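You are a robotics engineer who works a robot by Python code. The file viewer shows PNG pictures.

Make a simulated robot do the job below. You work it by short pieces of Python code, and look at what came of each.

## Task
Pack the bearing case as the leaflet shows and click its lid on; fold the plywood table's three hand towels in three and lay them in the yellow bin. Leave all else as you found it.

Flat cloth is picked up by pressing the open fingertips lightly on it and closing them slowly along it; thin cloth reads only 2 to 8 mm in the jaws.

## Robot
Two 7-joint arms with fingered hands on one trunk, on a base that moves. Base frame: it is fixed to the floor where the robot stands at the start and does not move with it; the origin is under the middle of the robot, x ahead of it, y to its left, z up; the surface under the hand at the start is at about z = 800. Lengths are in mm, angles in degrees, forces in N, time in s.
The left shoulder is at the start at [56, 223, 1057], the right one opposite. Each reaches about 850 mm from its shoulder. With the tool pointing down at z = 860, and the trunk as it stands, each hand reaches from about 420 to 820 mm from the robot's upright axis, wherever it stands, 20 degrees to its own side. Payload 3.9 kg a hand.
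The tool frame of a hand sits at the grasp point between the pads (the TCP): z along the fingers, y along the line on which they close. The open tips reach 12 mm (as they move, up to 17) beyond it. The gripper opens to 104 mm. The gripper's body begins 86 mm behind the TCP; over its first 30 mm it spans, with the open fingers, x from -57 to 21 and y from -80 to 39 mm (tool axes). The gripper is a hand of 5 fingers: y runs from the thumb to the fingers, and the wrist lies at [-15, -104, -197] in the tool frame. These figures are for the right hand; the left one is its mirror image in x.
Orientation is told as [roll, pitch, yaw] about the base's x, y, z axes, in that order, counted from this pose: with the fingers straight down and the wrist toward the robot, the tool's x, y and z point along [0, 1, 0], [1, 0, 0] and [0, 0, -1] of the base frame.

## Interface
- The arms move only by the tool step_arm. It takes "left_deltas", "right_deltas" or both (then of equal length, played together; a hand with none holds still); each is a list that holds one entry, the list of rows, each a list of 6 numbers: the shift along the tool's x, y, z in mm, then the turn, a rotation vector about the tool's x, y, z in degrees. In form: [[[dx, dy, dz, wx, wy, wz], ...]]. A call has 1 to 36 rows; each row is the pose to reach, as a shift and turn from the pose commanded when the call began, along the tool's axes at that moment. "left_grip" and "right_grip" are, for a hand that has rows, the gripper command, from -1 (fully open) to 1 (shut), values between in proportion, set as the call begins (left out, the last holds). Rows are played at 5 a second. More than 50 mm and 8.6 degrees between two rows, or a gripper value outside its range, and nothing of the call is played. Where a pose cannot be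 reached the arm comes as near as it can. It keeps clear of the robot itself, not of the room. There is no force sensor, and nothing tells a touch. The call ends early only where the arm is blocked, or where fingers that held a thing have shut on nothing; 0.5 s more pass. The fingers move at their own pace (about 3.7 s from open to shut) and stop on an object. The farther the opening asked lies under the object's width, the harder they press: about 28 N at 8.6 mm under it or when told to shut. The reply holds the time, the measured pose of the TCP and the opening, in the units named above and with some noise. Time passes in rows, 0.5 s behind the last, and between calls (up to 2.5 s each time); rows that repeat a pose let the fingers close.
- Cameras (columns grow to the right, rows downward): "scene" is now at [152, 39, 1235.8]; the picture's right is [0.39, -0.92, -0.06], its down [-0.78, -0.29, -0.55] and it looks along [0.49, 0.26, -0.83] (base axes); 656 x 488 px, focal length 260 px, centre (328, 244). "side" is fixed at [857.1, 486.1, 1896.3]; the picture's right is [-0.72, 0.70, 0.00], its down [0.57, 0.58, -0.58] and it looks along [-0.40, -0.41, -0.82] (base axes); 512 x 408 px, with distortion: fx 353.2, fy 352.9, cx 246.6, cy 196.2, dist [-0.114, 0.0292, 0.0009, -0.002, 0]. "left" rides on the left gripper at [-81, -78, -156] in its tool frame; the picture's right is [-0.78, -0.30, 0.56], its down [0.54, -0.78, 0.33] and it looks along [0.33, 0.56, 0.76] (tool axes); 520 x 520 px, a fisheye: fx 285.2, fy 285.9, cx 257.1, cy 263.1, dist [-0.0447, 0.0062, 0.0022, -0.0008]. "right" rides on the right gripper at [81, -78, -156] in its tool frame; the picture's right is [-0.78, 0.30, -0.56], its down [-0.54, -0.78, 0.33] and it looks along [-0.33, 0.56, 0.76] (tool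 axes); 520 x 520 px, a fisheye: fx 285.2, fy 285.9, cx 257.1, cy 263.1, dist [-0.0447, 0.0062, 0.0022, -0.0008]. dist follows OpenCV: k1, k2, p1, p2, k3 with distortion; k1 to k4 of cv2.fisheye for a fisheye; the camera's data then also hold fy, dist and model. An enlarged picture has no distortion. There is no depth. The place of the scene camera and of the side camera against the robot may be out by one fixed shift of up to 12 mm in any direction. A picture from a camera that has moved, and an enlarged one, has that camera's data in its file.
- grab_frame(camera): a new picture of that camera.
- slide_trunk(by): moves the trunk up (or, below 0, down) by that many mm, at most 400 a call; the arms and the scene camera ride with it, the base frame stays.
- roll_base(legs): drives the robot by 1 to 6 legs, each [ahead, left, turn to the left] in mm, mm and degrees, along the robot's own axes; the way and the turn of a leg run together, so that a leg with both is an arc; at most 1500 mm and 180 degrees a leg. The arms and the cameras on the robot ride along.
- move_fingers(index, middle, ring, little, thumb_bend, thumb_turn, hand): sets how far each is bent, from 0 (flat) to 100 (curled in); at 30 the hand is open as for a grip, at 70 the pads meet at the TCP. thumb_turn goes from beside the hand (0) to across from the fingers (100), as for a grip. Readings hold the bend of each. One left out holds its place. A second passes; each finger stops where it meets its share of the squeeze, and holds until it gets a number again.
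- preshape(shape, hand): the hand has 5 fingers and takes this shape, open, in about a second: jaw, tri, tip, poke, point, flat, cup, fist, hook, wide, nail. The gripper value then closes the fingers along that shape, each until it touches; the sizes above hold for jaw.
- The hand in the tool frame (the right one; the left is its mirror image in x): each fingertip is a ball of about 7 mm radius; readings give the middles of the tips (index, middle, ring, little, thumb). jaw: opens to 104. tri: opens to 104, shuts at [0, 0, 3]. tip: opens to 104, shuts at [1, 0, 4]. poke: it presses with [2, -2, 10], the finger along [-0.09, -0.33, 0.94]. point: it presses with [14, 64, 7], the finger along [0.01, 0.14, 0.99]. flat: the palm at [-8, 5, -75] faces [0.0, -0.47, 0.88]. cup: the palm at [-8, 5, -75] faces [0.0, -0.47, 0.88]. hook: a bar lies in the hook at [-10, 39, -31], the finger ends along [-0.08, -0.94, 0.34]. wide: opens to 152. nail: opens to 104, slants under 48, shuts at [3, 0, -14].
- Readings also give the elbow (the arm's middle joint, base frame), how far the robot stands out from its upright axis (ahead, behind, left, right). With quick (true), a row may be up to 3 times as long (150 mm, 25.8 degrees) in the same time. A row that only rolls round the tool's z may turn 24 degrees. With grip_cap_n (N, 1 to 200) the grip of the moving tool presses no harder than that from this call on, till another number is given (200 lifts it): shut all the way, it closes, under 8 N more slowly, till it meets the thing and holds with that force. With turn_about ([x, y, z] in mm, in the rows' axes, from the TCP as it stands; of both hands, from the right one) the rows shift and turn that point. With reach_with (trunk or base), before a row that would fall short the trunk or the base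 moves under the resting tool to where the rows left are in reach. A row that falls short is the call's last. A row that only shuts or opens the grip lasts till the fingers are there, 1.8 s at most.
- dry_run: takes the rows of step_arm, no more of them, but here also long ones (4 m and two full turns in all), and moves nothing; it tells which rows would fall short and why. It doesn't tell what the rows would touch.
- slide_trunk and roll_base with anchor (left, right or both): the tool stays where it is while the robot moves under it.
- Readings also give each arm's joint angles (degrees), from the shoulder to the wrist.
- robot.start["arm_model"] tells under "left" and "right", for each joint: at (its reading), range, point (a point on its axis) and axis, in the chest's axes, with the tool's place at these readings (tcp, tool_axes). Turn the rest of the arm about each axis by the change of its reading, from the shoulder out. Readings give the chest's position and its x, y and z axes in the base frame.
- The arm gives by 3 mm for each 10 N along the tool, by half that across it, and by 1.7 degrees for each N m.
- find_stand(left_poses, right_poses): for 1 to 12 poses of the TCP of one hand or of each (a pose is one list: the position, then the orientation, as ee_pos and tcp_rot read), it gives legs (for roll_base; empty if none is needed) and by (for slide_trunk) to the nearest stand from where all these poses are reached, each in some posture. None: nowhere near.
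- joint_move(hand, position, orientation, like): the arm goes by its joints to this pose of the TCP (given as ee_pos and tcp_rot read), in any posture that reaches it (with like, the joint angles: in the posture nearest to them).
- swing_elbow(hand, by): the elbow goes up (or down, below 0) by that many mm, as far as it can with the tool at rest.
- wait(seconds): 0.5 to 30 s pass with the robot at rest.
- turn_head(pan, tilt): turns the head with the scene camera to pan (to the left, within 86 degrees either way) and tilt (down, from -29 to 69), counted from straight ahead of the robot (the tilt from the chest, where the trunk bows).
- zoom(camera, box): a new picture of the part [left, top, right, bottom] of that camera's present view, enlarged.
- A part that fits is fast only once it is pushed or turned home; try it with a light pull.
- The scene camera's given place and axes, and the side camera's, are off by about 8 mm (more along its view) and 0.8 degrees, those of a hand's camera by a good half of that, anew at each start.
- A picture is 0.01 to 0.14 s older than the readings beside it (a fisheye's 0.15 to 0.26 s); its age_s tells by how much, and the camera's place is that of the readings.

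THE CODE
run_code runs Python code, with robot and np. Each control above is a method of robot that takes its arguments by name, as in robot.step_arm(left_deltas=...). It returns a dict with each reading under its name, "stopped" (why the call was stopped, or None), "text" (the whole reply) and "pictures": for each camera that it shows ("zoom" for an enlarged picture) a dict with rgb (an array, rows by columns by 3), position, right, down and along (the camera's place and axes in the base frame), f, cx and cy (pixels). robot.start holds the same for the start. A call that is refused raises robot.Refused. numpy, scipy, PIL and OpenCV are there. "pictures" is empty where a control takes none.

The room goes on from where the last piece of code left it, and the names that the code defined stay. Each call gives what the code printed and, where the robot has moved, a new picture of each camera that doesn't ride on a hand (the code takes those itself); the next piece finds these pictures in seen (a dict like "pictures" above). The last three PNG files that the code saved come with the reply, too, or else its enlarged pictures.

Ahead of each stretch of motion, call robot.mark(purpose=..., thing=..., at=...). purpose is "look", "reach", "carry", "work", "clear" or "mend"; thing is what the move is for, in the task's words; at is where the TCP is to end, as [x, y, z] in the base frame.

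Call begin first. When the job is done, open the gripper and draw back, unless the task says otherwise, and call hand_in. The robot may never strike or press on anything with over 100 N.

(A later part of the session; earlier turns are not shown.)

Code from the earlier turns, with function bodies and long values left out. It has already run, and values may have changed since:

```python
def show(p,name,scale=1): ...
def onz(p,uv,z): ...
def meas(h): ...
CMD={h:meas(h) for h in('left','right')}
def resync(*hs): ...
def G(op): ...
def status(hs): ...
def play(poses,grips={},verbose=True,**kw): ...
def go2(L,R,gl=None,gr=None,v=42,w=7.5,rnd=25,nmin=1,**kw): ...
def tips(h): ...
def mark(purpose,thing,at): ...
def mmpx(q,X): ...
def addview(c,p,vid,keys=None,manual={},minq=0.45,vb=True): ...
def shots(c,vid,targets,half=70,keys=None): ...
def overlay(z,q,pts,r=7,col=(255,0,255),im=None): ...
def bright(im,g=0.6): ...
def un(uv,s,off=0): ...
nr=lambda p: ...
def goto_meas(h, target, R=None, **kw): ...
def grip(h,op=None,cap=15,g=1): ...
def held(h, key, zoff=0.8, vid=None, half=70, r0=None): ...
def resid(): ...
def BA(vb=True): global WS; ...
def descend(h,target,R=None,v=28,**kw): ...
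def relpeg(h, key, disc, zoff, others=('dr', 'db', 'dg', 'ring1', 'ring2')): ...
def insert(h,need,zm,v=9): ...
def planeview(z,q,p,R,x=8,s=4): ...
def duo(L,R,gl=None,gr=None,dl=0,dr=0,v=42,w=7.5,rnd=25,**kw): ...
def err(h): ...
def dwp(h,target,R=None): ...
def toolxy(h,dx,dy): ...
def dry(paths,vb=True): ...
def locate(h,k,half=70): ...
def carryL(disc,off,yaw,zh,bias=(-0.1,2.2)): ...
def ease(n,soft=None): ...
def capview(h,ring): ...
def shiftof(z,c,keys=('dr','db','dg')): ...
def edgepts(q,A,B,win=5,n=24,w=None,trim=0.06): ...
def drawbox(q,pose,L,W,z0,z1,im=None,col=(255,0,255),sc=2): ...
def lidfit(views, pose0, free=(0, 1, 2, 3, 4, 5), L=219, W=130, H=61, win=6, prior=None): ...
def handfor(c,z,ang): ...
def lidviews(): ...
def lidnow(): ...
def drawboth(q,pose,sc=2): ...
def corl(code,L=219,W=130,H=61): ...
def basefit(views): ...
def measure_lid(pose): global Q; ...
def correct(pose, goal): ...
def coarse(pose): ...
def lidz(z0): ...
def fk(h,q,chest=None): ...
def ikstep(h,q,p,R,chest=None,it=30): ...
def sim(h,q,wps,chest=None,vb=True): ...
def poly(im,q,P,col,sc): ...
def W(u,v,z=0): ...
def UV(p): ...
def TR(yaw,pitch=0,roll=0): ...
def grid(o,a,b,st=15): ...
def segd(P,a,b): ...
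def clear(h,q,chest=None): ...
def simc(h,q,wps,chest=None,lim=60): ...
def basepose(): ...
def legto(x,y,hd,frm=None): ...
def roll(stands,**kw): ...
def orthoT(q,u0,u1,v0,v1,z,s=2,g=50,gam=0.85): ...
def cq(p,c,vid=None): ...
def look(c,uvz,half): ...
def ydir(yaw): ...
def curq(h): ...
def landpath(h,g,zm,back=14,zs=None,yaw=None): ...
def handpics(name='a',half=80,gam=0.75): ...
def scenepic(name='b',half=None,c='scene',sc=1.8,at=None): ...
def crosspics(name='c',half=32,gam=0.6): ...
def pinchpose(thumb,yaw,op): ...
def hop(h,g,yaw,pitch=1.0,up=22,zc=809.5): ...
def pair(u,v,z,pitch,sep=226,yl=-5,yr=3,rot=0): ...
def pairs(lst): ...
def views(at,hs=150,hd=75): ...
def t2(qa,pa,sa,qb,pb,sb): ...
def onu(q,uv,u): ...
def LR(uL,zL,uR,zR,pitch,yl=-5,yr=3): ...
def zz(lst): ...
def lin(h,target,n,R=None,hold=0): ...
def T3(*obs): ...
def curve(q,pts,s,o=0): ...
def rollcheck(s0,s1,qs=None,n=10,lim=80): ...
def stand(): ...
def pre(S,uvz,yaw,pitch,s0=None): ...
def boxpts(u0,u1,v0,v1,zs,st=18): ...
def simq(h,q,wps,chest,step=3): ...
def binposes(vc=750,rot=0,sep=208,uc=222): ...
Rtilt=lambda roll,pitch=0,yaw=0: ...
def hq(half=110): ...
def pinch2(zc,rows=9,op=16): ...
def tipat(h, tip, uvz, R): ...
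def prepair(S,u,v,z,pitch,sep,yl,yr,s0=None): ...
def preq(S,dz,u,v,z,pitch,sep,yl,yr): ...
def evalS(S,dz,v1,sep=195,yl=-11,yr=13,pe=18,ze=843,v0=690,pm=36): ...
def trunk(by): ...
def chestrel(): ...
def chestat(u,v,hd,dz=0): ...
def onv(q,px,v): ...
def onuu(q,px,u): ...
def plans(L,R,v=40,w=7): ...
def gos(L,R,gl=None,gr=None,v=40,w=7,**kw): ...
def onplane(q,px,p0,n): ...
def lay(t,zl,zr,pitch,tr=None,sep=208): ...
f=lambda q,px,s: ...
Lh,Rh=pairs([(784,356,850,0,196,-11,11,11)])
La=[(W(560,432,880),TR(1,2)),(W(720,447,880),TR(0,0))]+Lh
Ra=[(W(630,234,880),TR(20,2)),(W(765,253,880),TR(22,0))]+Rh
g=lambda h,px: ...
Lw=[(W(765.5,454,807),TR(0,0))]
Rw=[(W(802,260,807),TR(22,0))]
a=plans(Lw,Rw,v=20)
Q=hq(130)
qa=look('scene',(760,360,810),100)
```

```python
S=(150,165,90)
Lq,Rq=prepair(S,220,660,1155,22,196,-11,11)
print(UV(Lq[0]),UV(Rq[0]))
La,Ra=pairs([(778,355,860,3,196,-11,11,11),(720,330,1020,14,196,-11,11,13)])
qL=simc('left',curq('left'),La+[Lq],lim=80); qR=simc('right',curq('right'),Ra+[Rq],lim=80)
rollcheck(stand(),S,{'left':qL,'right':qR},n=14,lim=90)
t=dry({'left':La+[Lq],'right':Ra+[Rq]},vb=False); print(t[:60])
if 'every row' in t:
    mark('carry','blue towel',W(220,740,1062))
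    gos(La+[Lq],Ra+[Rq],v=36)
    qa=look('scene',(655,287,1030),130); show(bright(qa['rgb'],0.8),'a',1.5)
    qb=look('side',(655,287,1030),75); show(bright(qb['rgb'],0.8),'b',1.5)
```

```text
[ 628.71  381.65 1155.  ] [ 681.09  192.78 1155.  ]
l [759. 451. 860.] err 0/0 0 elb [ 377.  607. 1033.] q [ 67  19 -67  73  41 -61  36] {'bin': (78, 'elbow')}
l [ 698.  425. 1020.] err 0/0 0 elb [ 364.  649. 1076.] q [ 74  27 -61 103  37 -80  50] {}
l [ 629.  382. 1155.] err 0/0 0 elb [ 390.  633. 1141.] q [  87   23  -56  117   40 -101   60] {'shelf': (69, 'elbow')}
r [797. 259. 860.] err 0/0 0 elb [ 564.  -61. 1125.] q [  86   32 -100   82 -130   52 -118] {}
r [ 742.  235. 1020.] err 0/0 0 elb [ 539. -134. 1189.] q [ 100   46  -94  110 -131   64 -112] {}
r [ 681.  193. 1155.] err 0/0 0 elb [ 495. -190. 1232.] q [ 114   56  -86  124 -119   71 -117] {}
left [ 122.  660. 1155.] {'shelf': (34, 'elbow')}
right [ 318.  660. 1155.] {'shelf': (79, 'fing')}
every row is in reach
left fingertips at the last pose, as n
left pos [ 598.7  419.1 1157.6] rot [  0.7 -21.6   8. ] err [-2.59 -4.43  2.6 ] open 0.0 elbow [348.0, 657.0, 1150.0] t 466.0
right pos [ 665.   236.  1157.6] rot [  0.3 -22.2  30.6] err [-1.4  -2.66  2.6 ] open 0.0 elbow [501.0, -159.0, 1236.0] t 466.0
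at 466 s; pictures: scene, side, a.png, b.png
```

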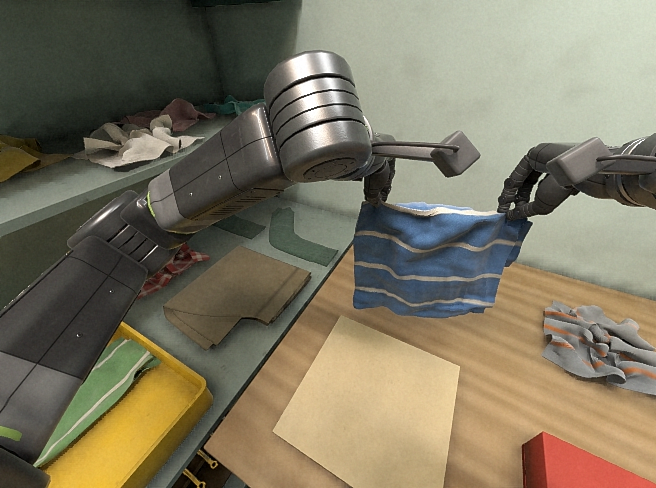

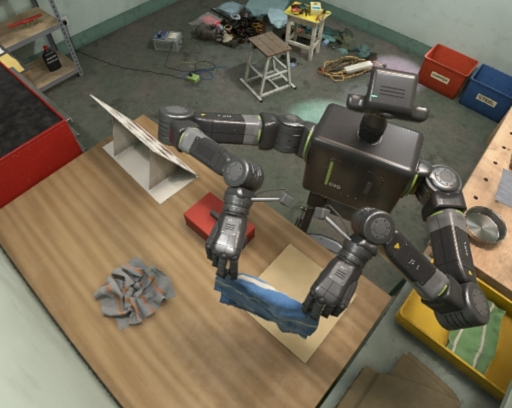

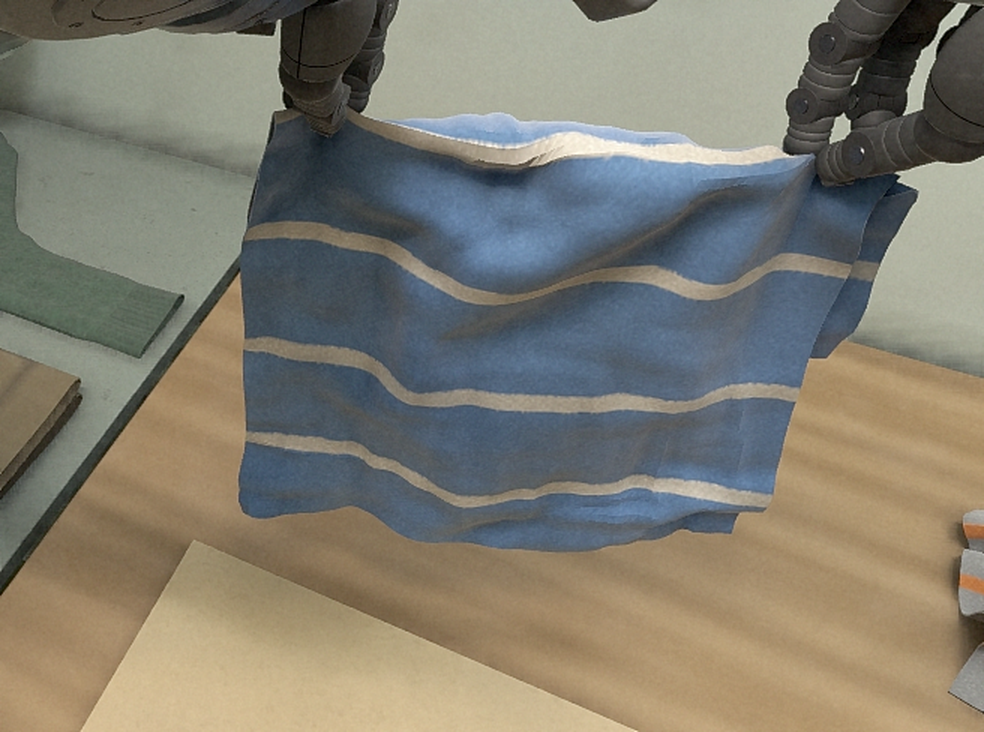

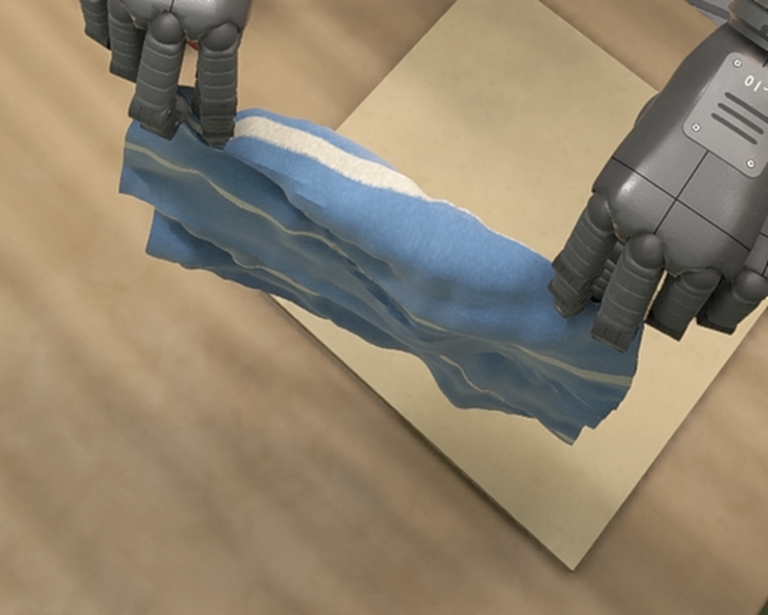

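```python
pl,pr=UV(meas('left')[0]),UV(meas('right')[0]); d=pl-pr; d[2]=0; d/=np.linalg.norm(d); n=np.array([d[1],-d[0],0]); c0=(pl+pr)/2
for side,off,pts in [('L long',-5,[(275,115),(246,234),(245,345),(246,437),(243,513)]),('R long',-5,[(895,178),(850,268),(797,393),(772,500),(733,532)]),('mid',-5,[(560,145),(600,275),(580,403),(580,488),(560,550)]),('R short',15,[(917,192),(878,270),(826,358)])]:
    print(side,[ (round((p-c0)@d),round(p[2])) for p in [onplane(qa,un(px,1.5,0),c0+n*off,n) for px in pts]])
T3((qa,(826,358),1.5,0),(qb,(120,192),1.5,0)); T3((qa,(733,532),1.5,0),(qb,(146,252),1.5,0)); T3((qa,(243,513),1.5,0),(qb,(573,445),1.5,0))
print(pl,pr)
S1=(152,170,38); rollcheck(stand(),S1,n=8,lim=90); rollcheck(S1,S,n=10,lim=90)
```

```text
L long [(116, 1152), (125, 1089), (121, 1020), (117, 953), (115, 887)]
R long [(-119, 1151), (-121, 1107), (-127, 1037), (-142, 965), (-134, 937)]
mid [(2, 1151), (-29, 1089), (-41, 1012), (-56, 953), (-58, 901)]
R short [(-141, 1134), (-143, 1094), (-142, 1043)]
[ 704.6  153.  1043.6] [1.6, 1.6]
[695.  152.4 926.6] [1.5, 1.5]
[607.7 394.5 897.1] [3.9, 3.9]
[ 625.82  377.41 1157.6 ] [ 679.51  190.22 1157.6 ]
left [ 524.  490. 1158.] {'shelf': (65, 'elbow')}
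right [ 646.  338. 1158.] {}
left [ 127.  656. 1158.] {'shelf': (67, 'elbow')}
right [ 322.  657. 1158.] {'shelf': (82, 'fing')}
at 466 s; pictures: none, as the robot has not moved
```

```python
roll([S1,S])
qa=look('scene',(220,660,980),150); show(bright(qa['rgb'],0.8),'a',1.5)
qb=look('side',(220,660,950),80); show(bright(qb['rgb'],0.8),'b',1.5)
print(UV(meas('left')[0]).round(),UV(meas('right')[0]).round(),stand())
```

```text
legs [[-30.2, -43.8, 22.5], [-5.6, -0.4, 52.0]] -> [140.6 175.5  94.7] uv [152.21 165.53   0.  ] stopped None
left pos [  75.3  660.5 1157.5] rot [  0.7 -21.6  83.1] err [ 3.61 -3.65  2.6 ] open 0.0 elbow [-219.0, 479.0, 1149.0] t 470.2
right pos [ 269.2  677.3 1157.6] rot [  0.3 -22.2 105.7] err [ 2.21 -2.03  2.6 ] open 0.0 elbow [609.0, 418.0, 1236.0] t 470.2
[ 120.  654. 1158.] [ 315.  657. 1158.] (np.float64(152.21109311603715), np.float64(165.53064106811485), np.float64(90.8))
at 471 s; pictures: scene, side, a.png, b.png
```

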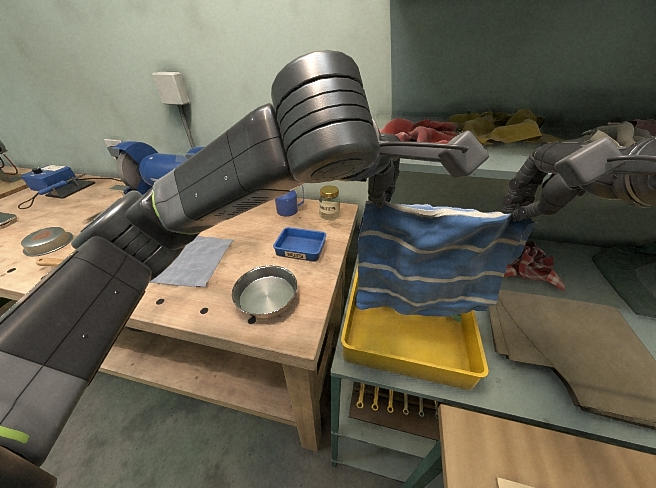

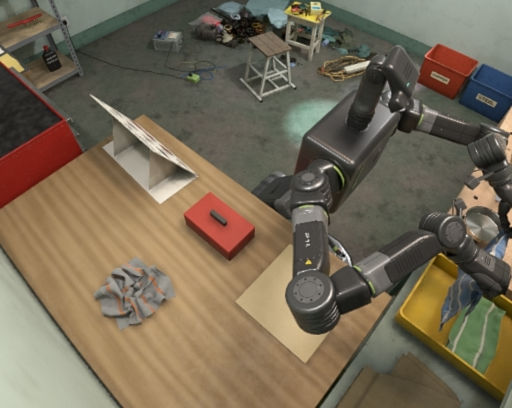

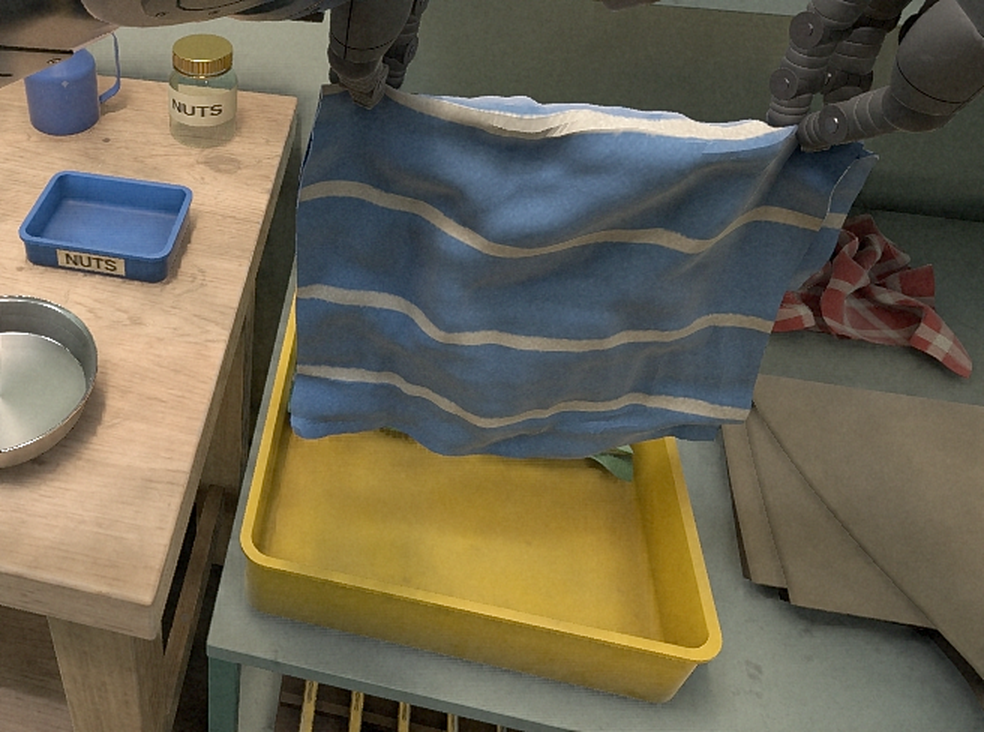

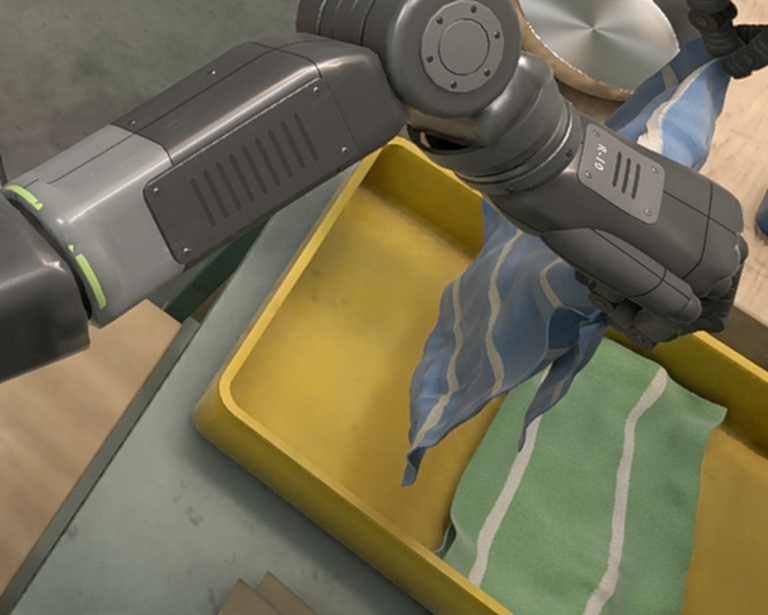

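```python
for nm,px in [('rim near-left outer',(241,535)),('left mid',(283,340)),('near mid',(470,608)),('right near outer',(721,645)),('right mid',(678,445))]:
    print(nm,UV(onz(qa,un(px,1.5,0),875)).round())
print('green corner R',UV(onz(qa,un((633,480),1.5,0),806)).round(), 'green near edge',UV(onz(qa,un((400,432),1.5,0),812)).round())
print('side: rim',[UV(onz(qb,un(p,1.5,0),875)).round()[:2] for p in [(218,395),(400,137),(480,605),(760,360)]])
print('side: green',[UV(onz(qb,un(p,1.5,0),815)).round()[:2] for p in [(725,408),(690,590),(455,500),(490,425)]])
T3((qa,(716,439),1.5,0),(qb,(403,486),1.5,0)); T3((qa,(293,430),1.5,0),(qb,(482,250),1.5,0))
X={'left':look('left',(220,690,900),110),'right':look('right',(220,690,900),110)}
show(np.hstack([bright(X['left']['rgb'],0.7),bright(X['right']['rgb'],0.7)]),'c',1.3)
```

```text
rim near-left outer [ 88. 576. 875.]
left mid [ 88. 747. 875.]
near mid [226. 560. 875.]
right near outer [362. 569. 875.]
right mid [365. 709. 875.]
green corner R [359. 728. 806.] green near edge [186. 730. 812.]
side: rim [array([353., 565.]), array([ 82., 575.]), array([362., 752.]), array([ 77., 834.])]
side: green [array([ 84., 850.]), array([227., 872.]), array([277., 731.]), array([210., 728.])]
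[359.3 668.4 934.9] [2.0, 2.0]
[111.  666.8 860.4] [7.3, 7.3]
at 471 s; pictures: c.png
```

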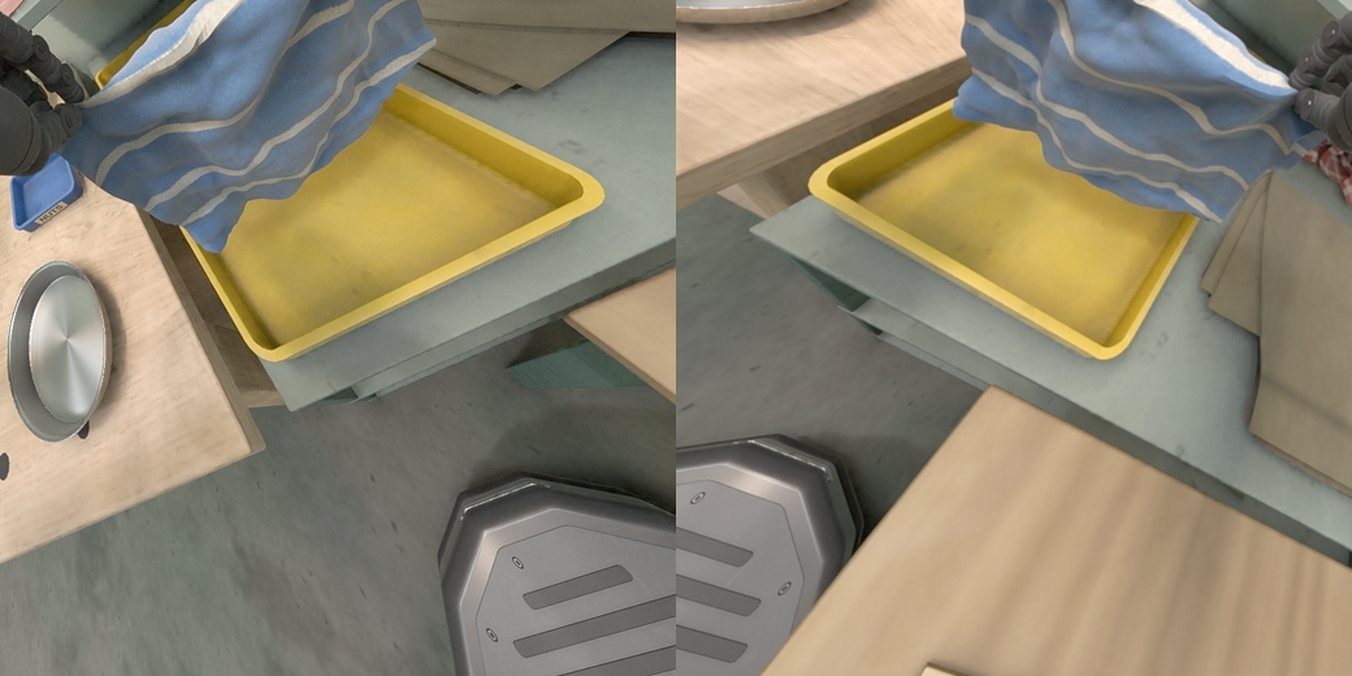

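```python
def bp(v,z,pitch,dz=-12,dv=0,uc=223,sep=196,y=11):
    return (W(uc-sep/2,v,z),TR(90-y,pitch)),(W(uc+sep/2,v+dv,z+dz),TR(90+y,pitch))
P=[bp(700,1115,28),bp(727,1076,33),bp(790,1016,34),bp(858,956,31)]
L2=[p[0] for p in P]; R2=[p[1] for p in P]
simc('left',curq('left'),L2,lim=60); simc('right',curq('right'),R2,lim=60)
t=dry({'left':L2,'right':R2},vb=False); print(t[:60])
if 'every row' in t:
    mark('work','blue towel',W(223,858,950))
    gos(L2[:2],R2[:2],v=26)
    qa=look('scene',(225,760,900),110); show(bright(qa['rgb'],0.7),'a',1.5)
    qb=look('side',(225,760,860),65); show(bright(qb['rgb'],0.7),'b',1.5)
```

```text
l [ 125.  700. 1115.] err 0/0 0 elb [-197.  484. 1112.] q [ 81  25 -62 115  29 -88  61] {'shelf': (45, 'fing')}
l [ 125.  727. 1076.] err 0/0 0 elb [-204.  474. 1081.] q [ 76  27 -66 113  18 -79  63] {'shelf': (35, 'fing')}
l [ 125.  790. 1016.] err 0/0 0 elb [-193.  470. 1055.] q [ 71  25 -69  99  11 -65  64] {'shelf': (25, 'palm')}
l [125. 858. 956.] err 0/0 0 elb [-158.  480. 1047.] q [ 70  18 -71  78  12 -50  61] {'shelf': (35, 'palm'), 'items': (53, 'elbow')}
r [ 321.  700. 1103.] err 0/0 0 elb [ 640.  385. 1201.] q [ 105   58  -91  123 -138   62 -110] {'shelf': (49, 'fing')}
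r [ 321.  727. 1064.] err 0/0 0 elb [ 638.  392. 1174.] q [  97   57  -93  121 -154   56 -104] {'shelf': (42, 'fing')}
r [ 321.  790. 1004.] err 0/0 0 elb [ 614.  415. 1112.] q [  80   51  -82  106 -163   48 -108] {'shelf': (33, 'palm')}
r [321. 858. 944.] err 0/0 0 elb [ 572.  448. 1093.] q [  77   41  -85   85 -162   37 -111] {'shelf': (47, 'palm'), 'bin': (46, 'thumb')}
every row is in reach
left fingertips at the last pose, as n
left pos [  77.8  729.9 1078.2] rot [  0.8 -32.5  82.4] err [ 2.54 -3.92  2.2 ] open 0.0 elbow [-234.0, 461.0, 1082.0] t 472.8
right pos [ 271.9  745.1 1066.9] rot [  0.4 -32.9 105. ] err [ 1.09 -2.05  2.9 ] open 0.0 elbow [611.0, 429.0, 1173.0] t 472.8
at 474 s; pictures: scene, side, a.png, b.png
```

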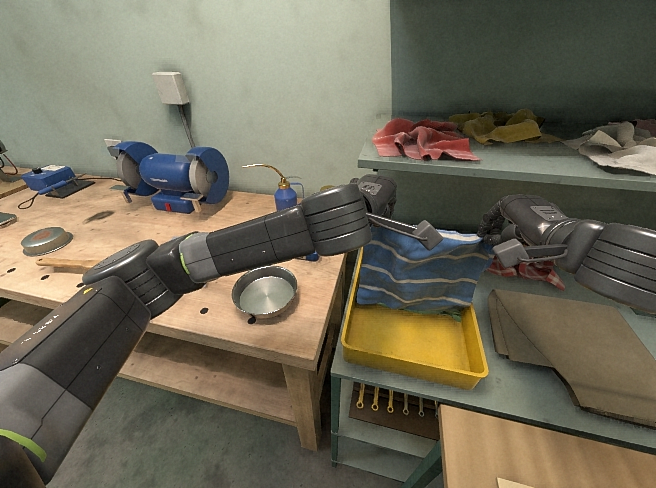

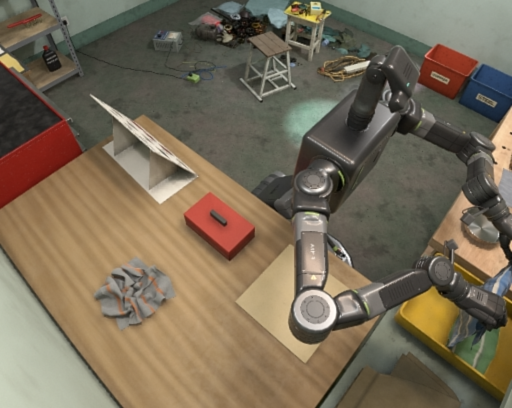

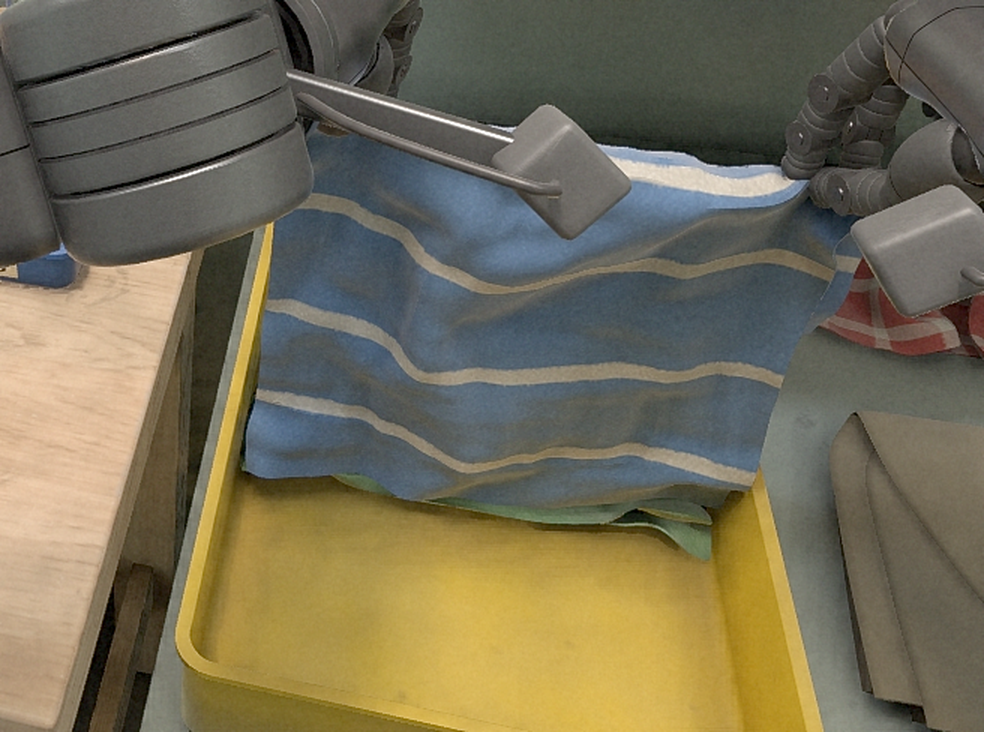

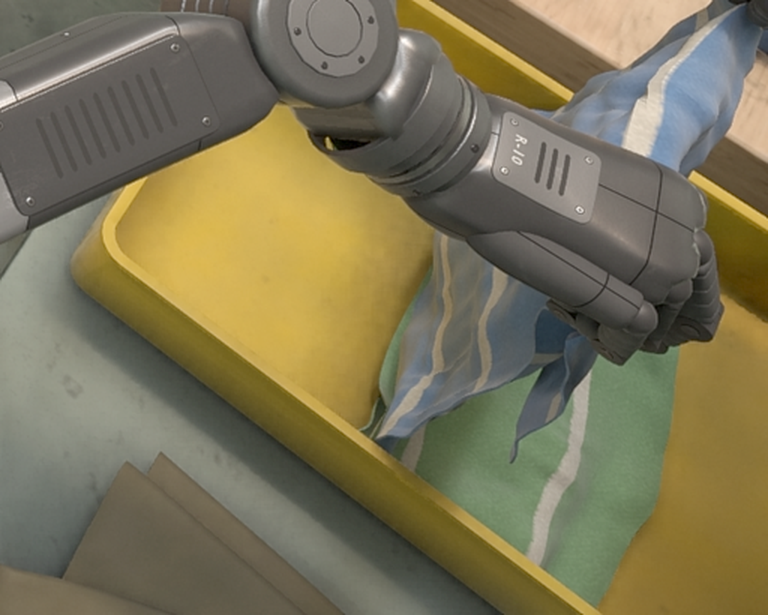

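```python
P=[bp(760,1050,34,uc=222),bp(795,1014,34,uc=222),bp(860,954,31,uc=222)]
L2=[p[0] for p in P]; R2=[p[1] for p in P]
gos(L2,R2,v=22)
qa=look('scene',(225,800,850),85); show(bright(qa['rgb'],0.7),'a',1.5)
qb=look('side',(225,790,840),60); show(bright(qb['rgb'],0.7),'b',1.5)
X={'left':look('left',(260,790,830),110),'right':look('right',(190,790,830),110)}
show(np.hstack([bright(X['left']['rgb'],0.7),bright(X['right']['rgb'],0.7)]),'c',1.3)
```

```text
left pos [ 67.2 861.5 955.8] rot [  0.5 -30.8  82.4] err [ 1.98 -4.94  1.8 ] open 0.0 elbow [-193.0, 466.0, 1046.0] t 476.0
right pos [261.3 878.1 945.6] rot [  0.4 -31.5 105. ] err [ 0.53 -1.67  3.6 ] open 0.0 elbow [541.0, 487.0, 1114.0] t 476.0
at 476 s; pictures: scene, side, a.png, b.png, c.png
```

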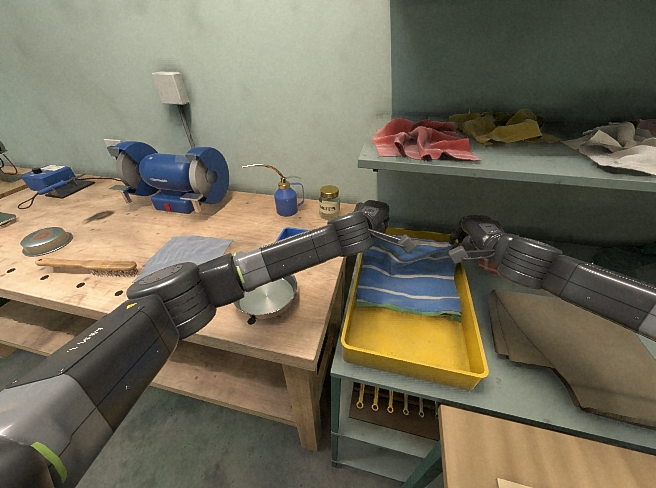

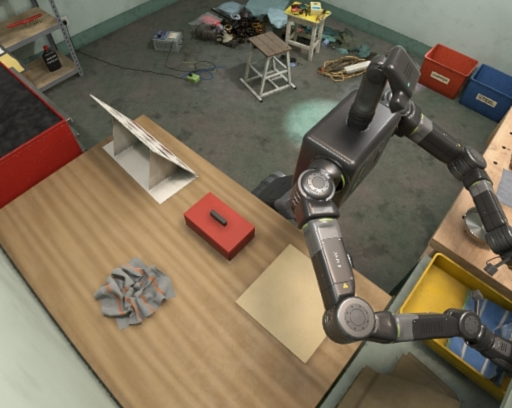

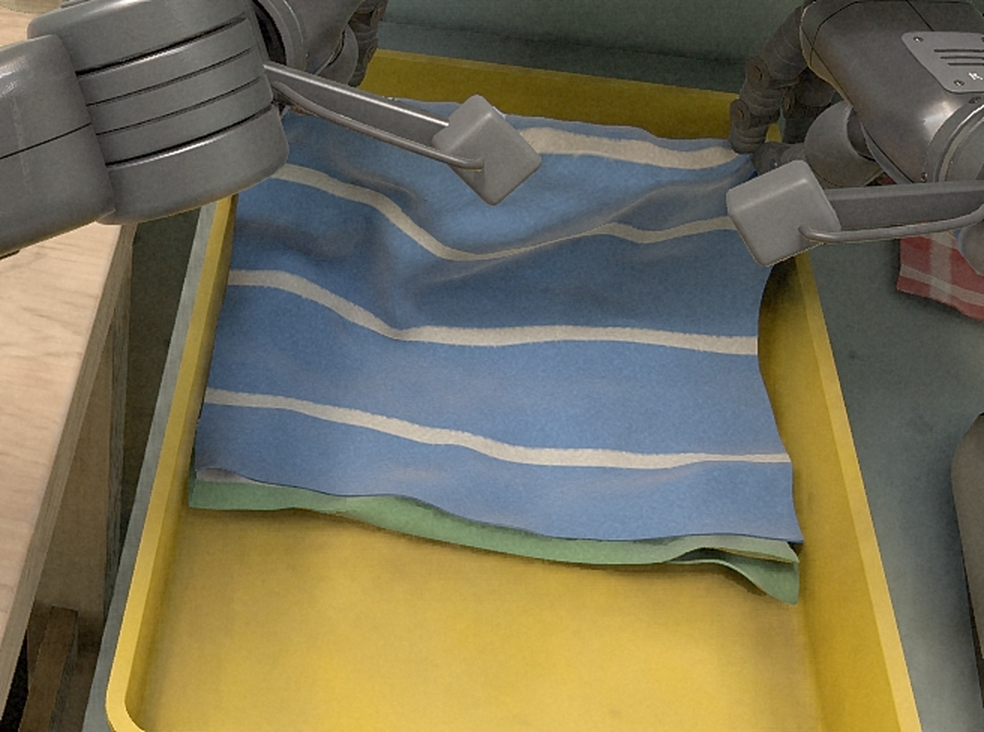

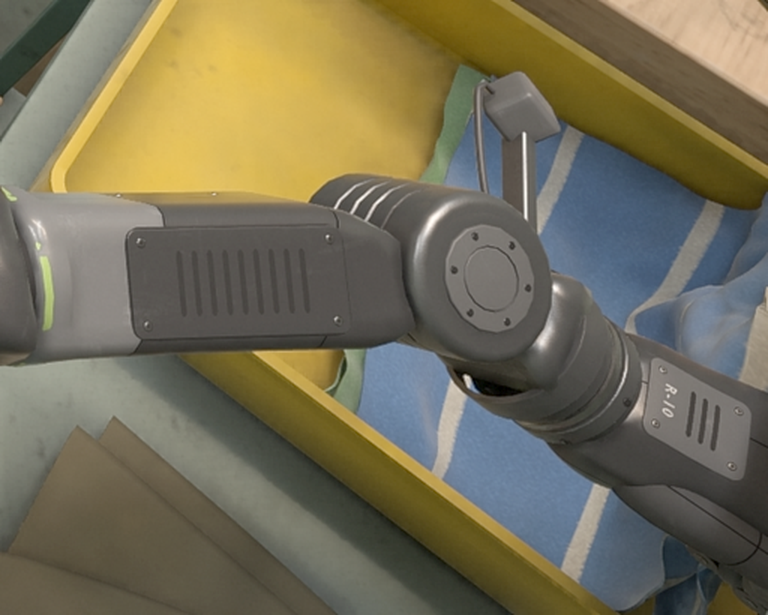

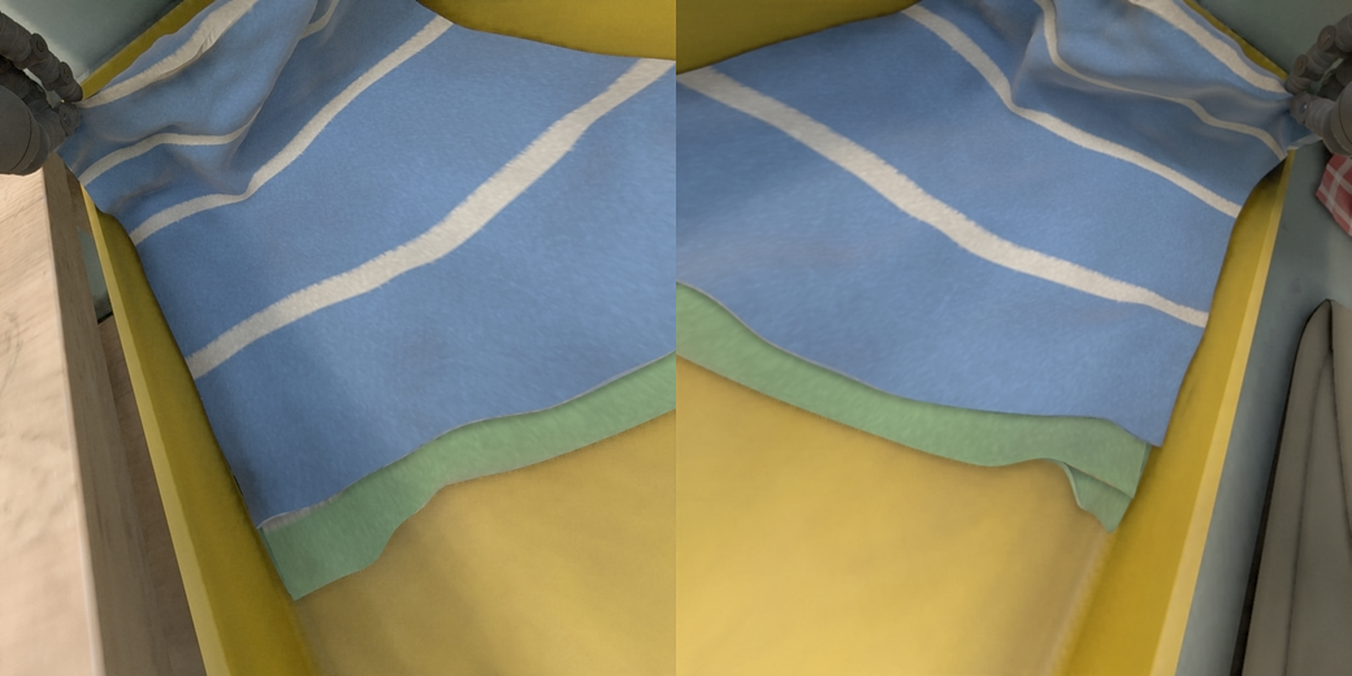

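```python
print('corner L');T3((X['left'],(257,528),1.3,0),(qa,(196,468),1.5,0))
print('corner R');T3((X['right'],(1163,446),1.3,676),(qa,(803,543),1.5,0))
print('st2 L');T3((X['left'],(134,240),1.3,0),(X['right'],(908,10),1.3,676),(qa,(230,278),1.5,0))
print('st2 R');T3((X['left'],(445,22),1.3,0),(X['right'],(1238,211),1.3,676),(qa,(757,346),1.5,0))
print('st2 kink');T3((X['left'],(250,192),1.3,0),(X['right'],(1015,108),1.3,676),(qa,(395,333),1.5,0))
print('edge',[UV(onz(qa,un(p,1.5,0),822)).round()[:2] for p in [(300,488),(400,497),(500,527),(600,539),(720,535)]])
print(UV(meas('left')[0]).round(),UV(meas('right')[0]).round())
```

```text
corner L
[ 98.1 729.3 823.1] [2.3, 2.3]
corner R
[356.5 745.8 821.7] [2.4, 2.4]
st2 L
[ 98.7 840.5 837.6] [1.6, 0.6, 1.5]
st2 R
[349.5 857.9 826.5] [2.1, 3.2, 4.0]
st2 kink
[182.3 832.3 826.4] [0.6, 1.4, 1.8]
edge [array([147., 728.]), array([190., 733.]), array([233., 726.]), array([275., 729.]), array([325., 743.])]
[126. 855. 956.] [320. 858. 946.]
at 476 s; pictures: none, as the robot has not moved
```

```python
P=[bp(808,921,25,dz=-9,dv=7,uc=222),bp(768,884,19,dz=-4,dv=13,uc=223),bp(737,848,14,dz=-1,dv=16,uc=223)]
L2=[p[0] for p in P]; R2=[p[1] for p in P]
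t=dry({'left':L2,'right':R2},vb=False); print(t[:60])
if 'every row' in t:
    mark('work','blue towel',W(223,745,848))
    gos(L2,R2,v=20)
    Q=hq(150); show(np.hstack([bright(Q['left']['rgb'],0.7),bright(Q['right']['rgb'],0.7)]),'c',1.3)
    qa=look('scene',(225,800,850),85); show(bright(qa['rgb'],0.7),'a',1.5)
    qb=look('side',(225,790,840),60); show(bright(qb['rgb'],0.7),'b',1.5)
```

```text
every row is in reach
left fingertips at the last pose, as n
left pos [ 74.4 738.6 850.1] rot [  0.6 -13.8  82.7] err [-0.18 -5.2   2.1 ] open 0.0 elbow [-218.0, 436.0, 1007.0] t 478.8
right pos [269.5 771.3 849.6] rot [  0.3 -14.1 105. ] err [ 0.46 -1.79  2.6 ] open 0.0 elbow [564.0, 468.0, 1105.0] t 478.8
at 479 s; pictures: scene, side, c.png, a.png, b.png
```

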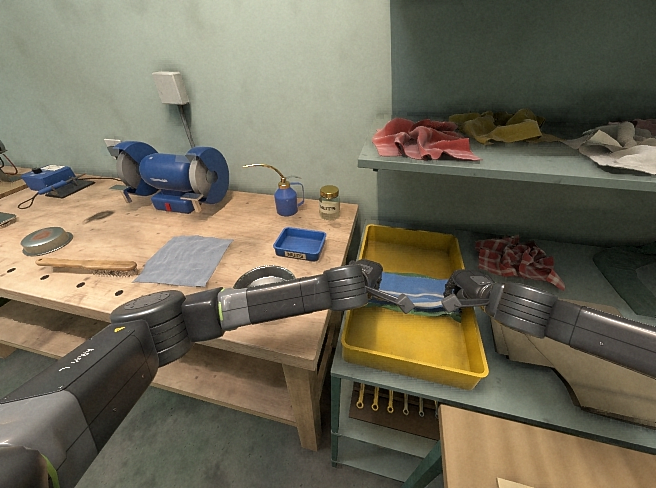

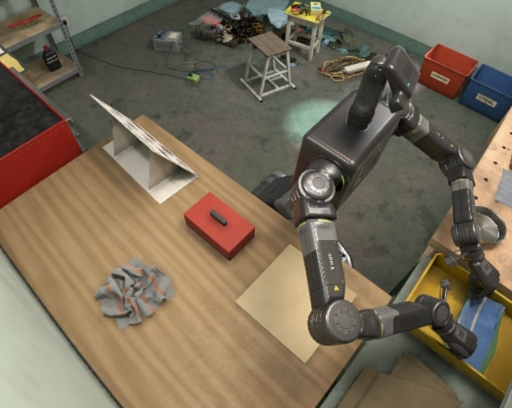

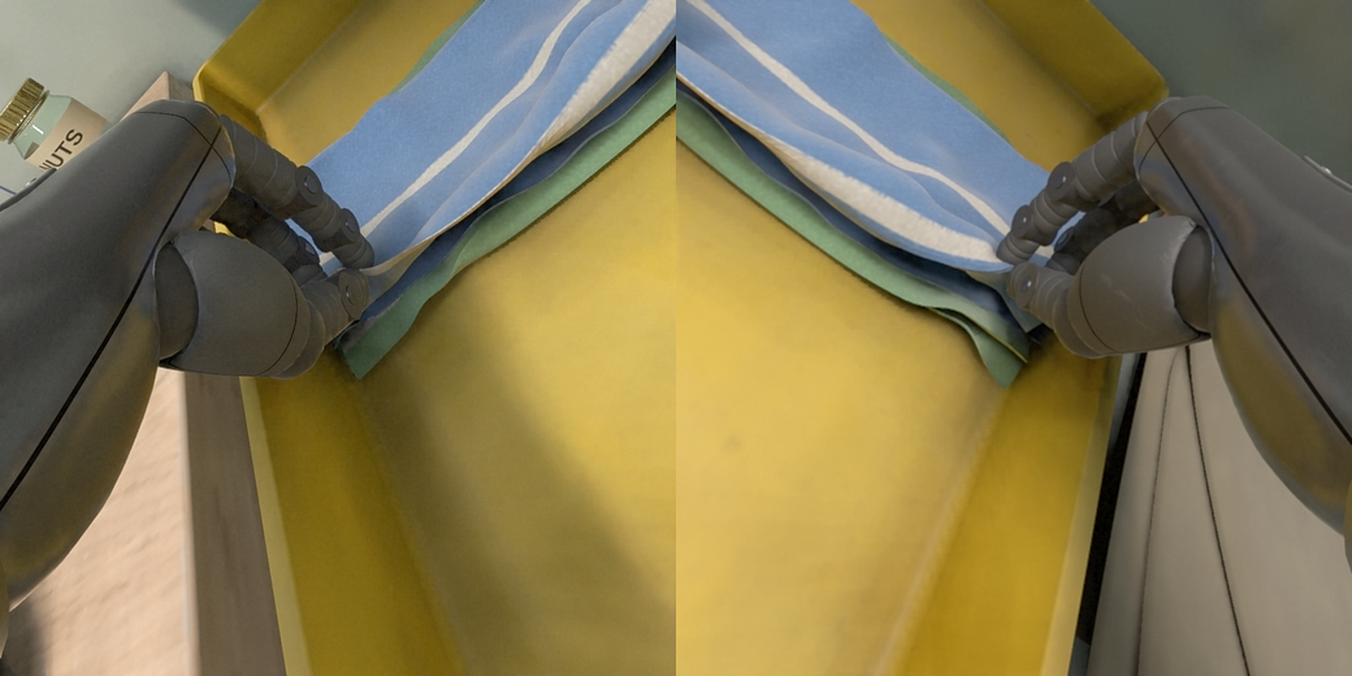

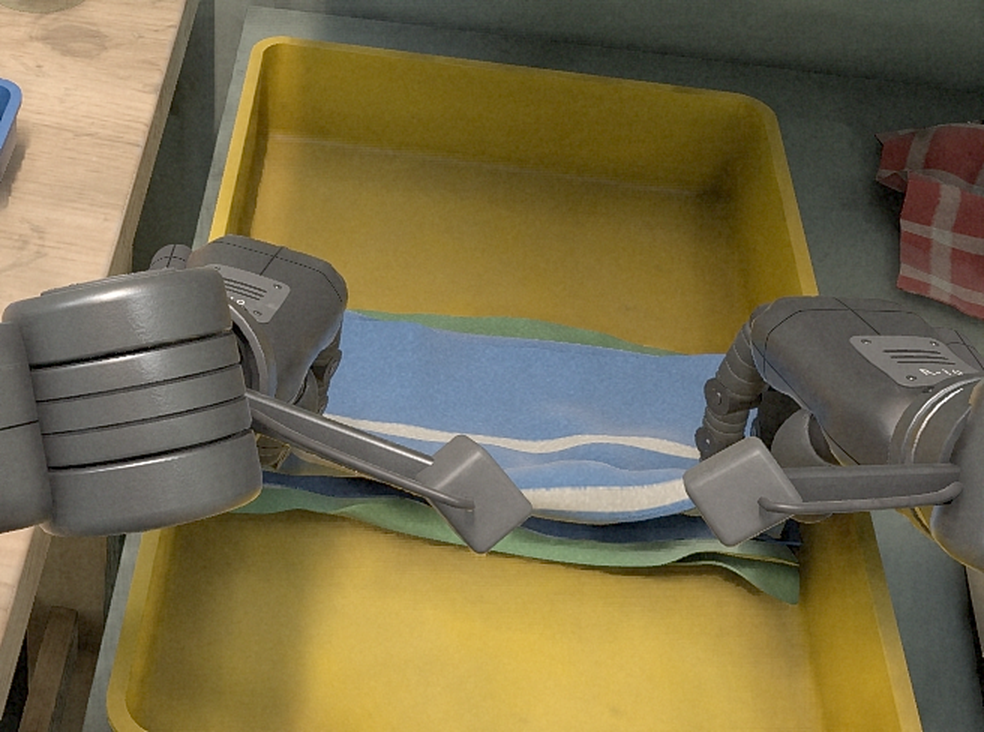

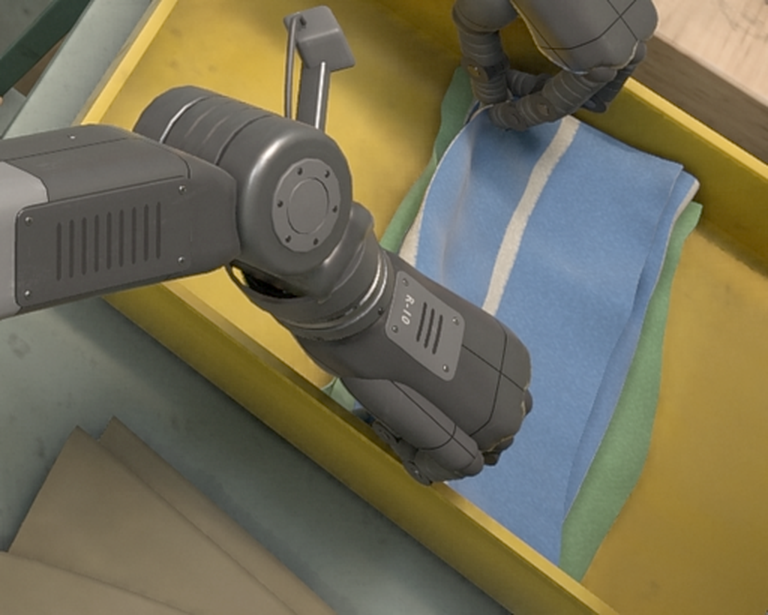

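```python
mark('clear','blue towel',W(222,690,990))
La=[CMD['left']]*2+lin('left',W(126,727,854),6); Ra=[CMD['right']]*2+lin('right',W(322,743,853),6)
play({'left':La,'right':Ra},{'left':G(44),'right':G(44)},verbose=False)
L7,R7=pairs([(222,722,900,12,200,-10,10,90),(205,680,1000,12,220,-8,8,90)])
gos(L7,R7,v=36)
qa=look('scene',(225,800,830),80); show(bright(qa['rgb'],0.7),'a',1.5)
qb=look('side',(225,800,830),55); show(bright(qb['rgb'],0.7),'b',1.6)
X={'left':look('left',(225,790,825),120),'right':look('right',(225,790,825),120)}
show(np.hstack([bright(X['left']['rgb'],0.7),bright(X['right']['rgb'],0.7)]),'c',1.3)
```

```text
left pos [  50.   680.  1003.2] rot [  0.6 -11.8  85.4] err [ 1.47 -4.89  3.2 ] open 44.0 elbow [-246.0, 451.0, 1072.0] t 483.7
right pos [ 269.4  697.9 1003.2] rot [  0.2 -12.2 102.1] err [ 1.38 -1.95  3.2 ] open 44.0 elbow [595.0, 445.0, 1179.0] t 483.7
at 484 s; pictures: scene, side, a.png, b.png, c.png
```

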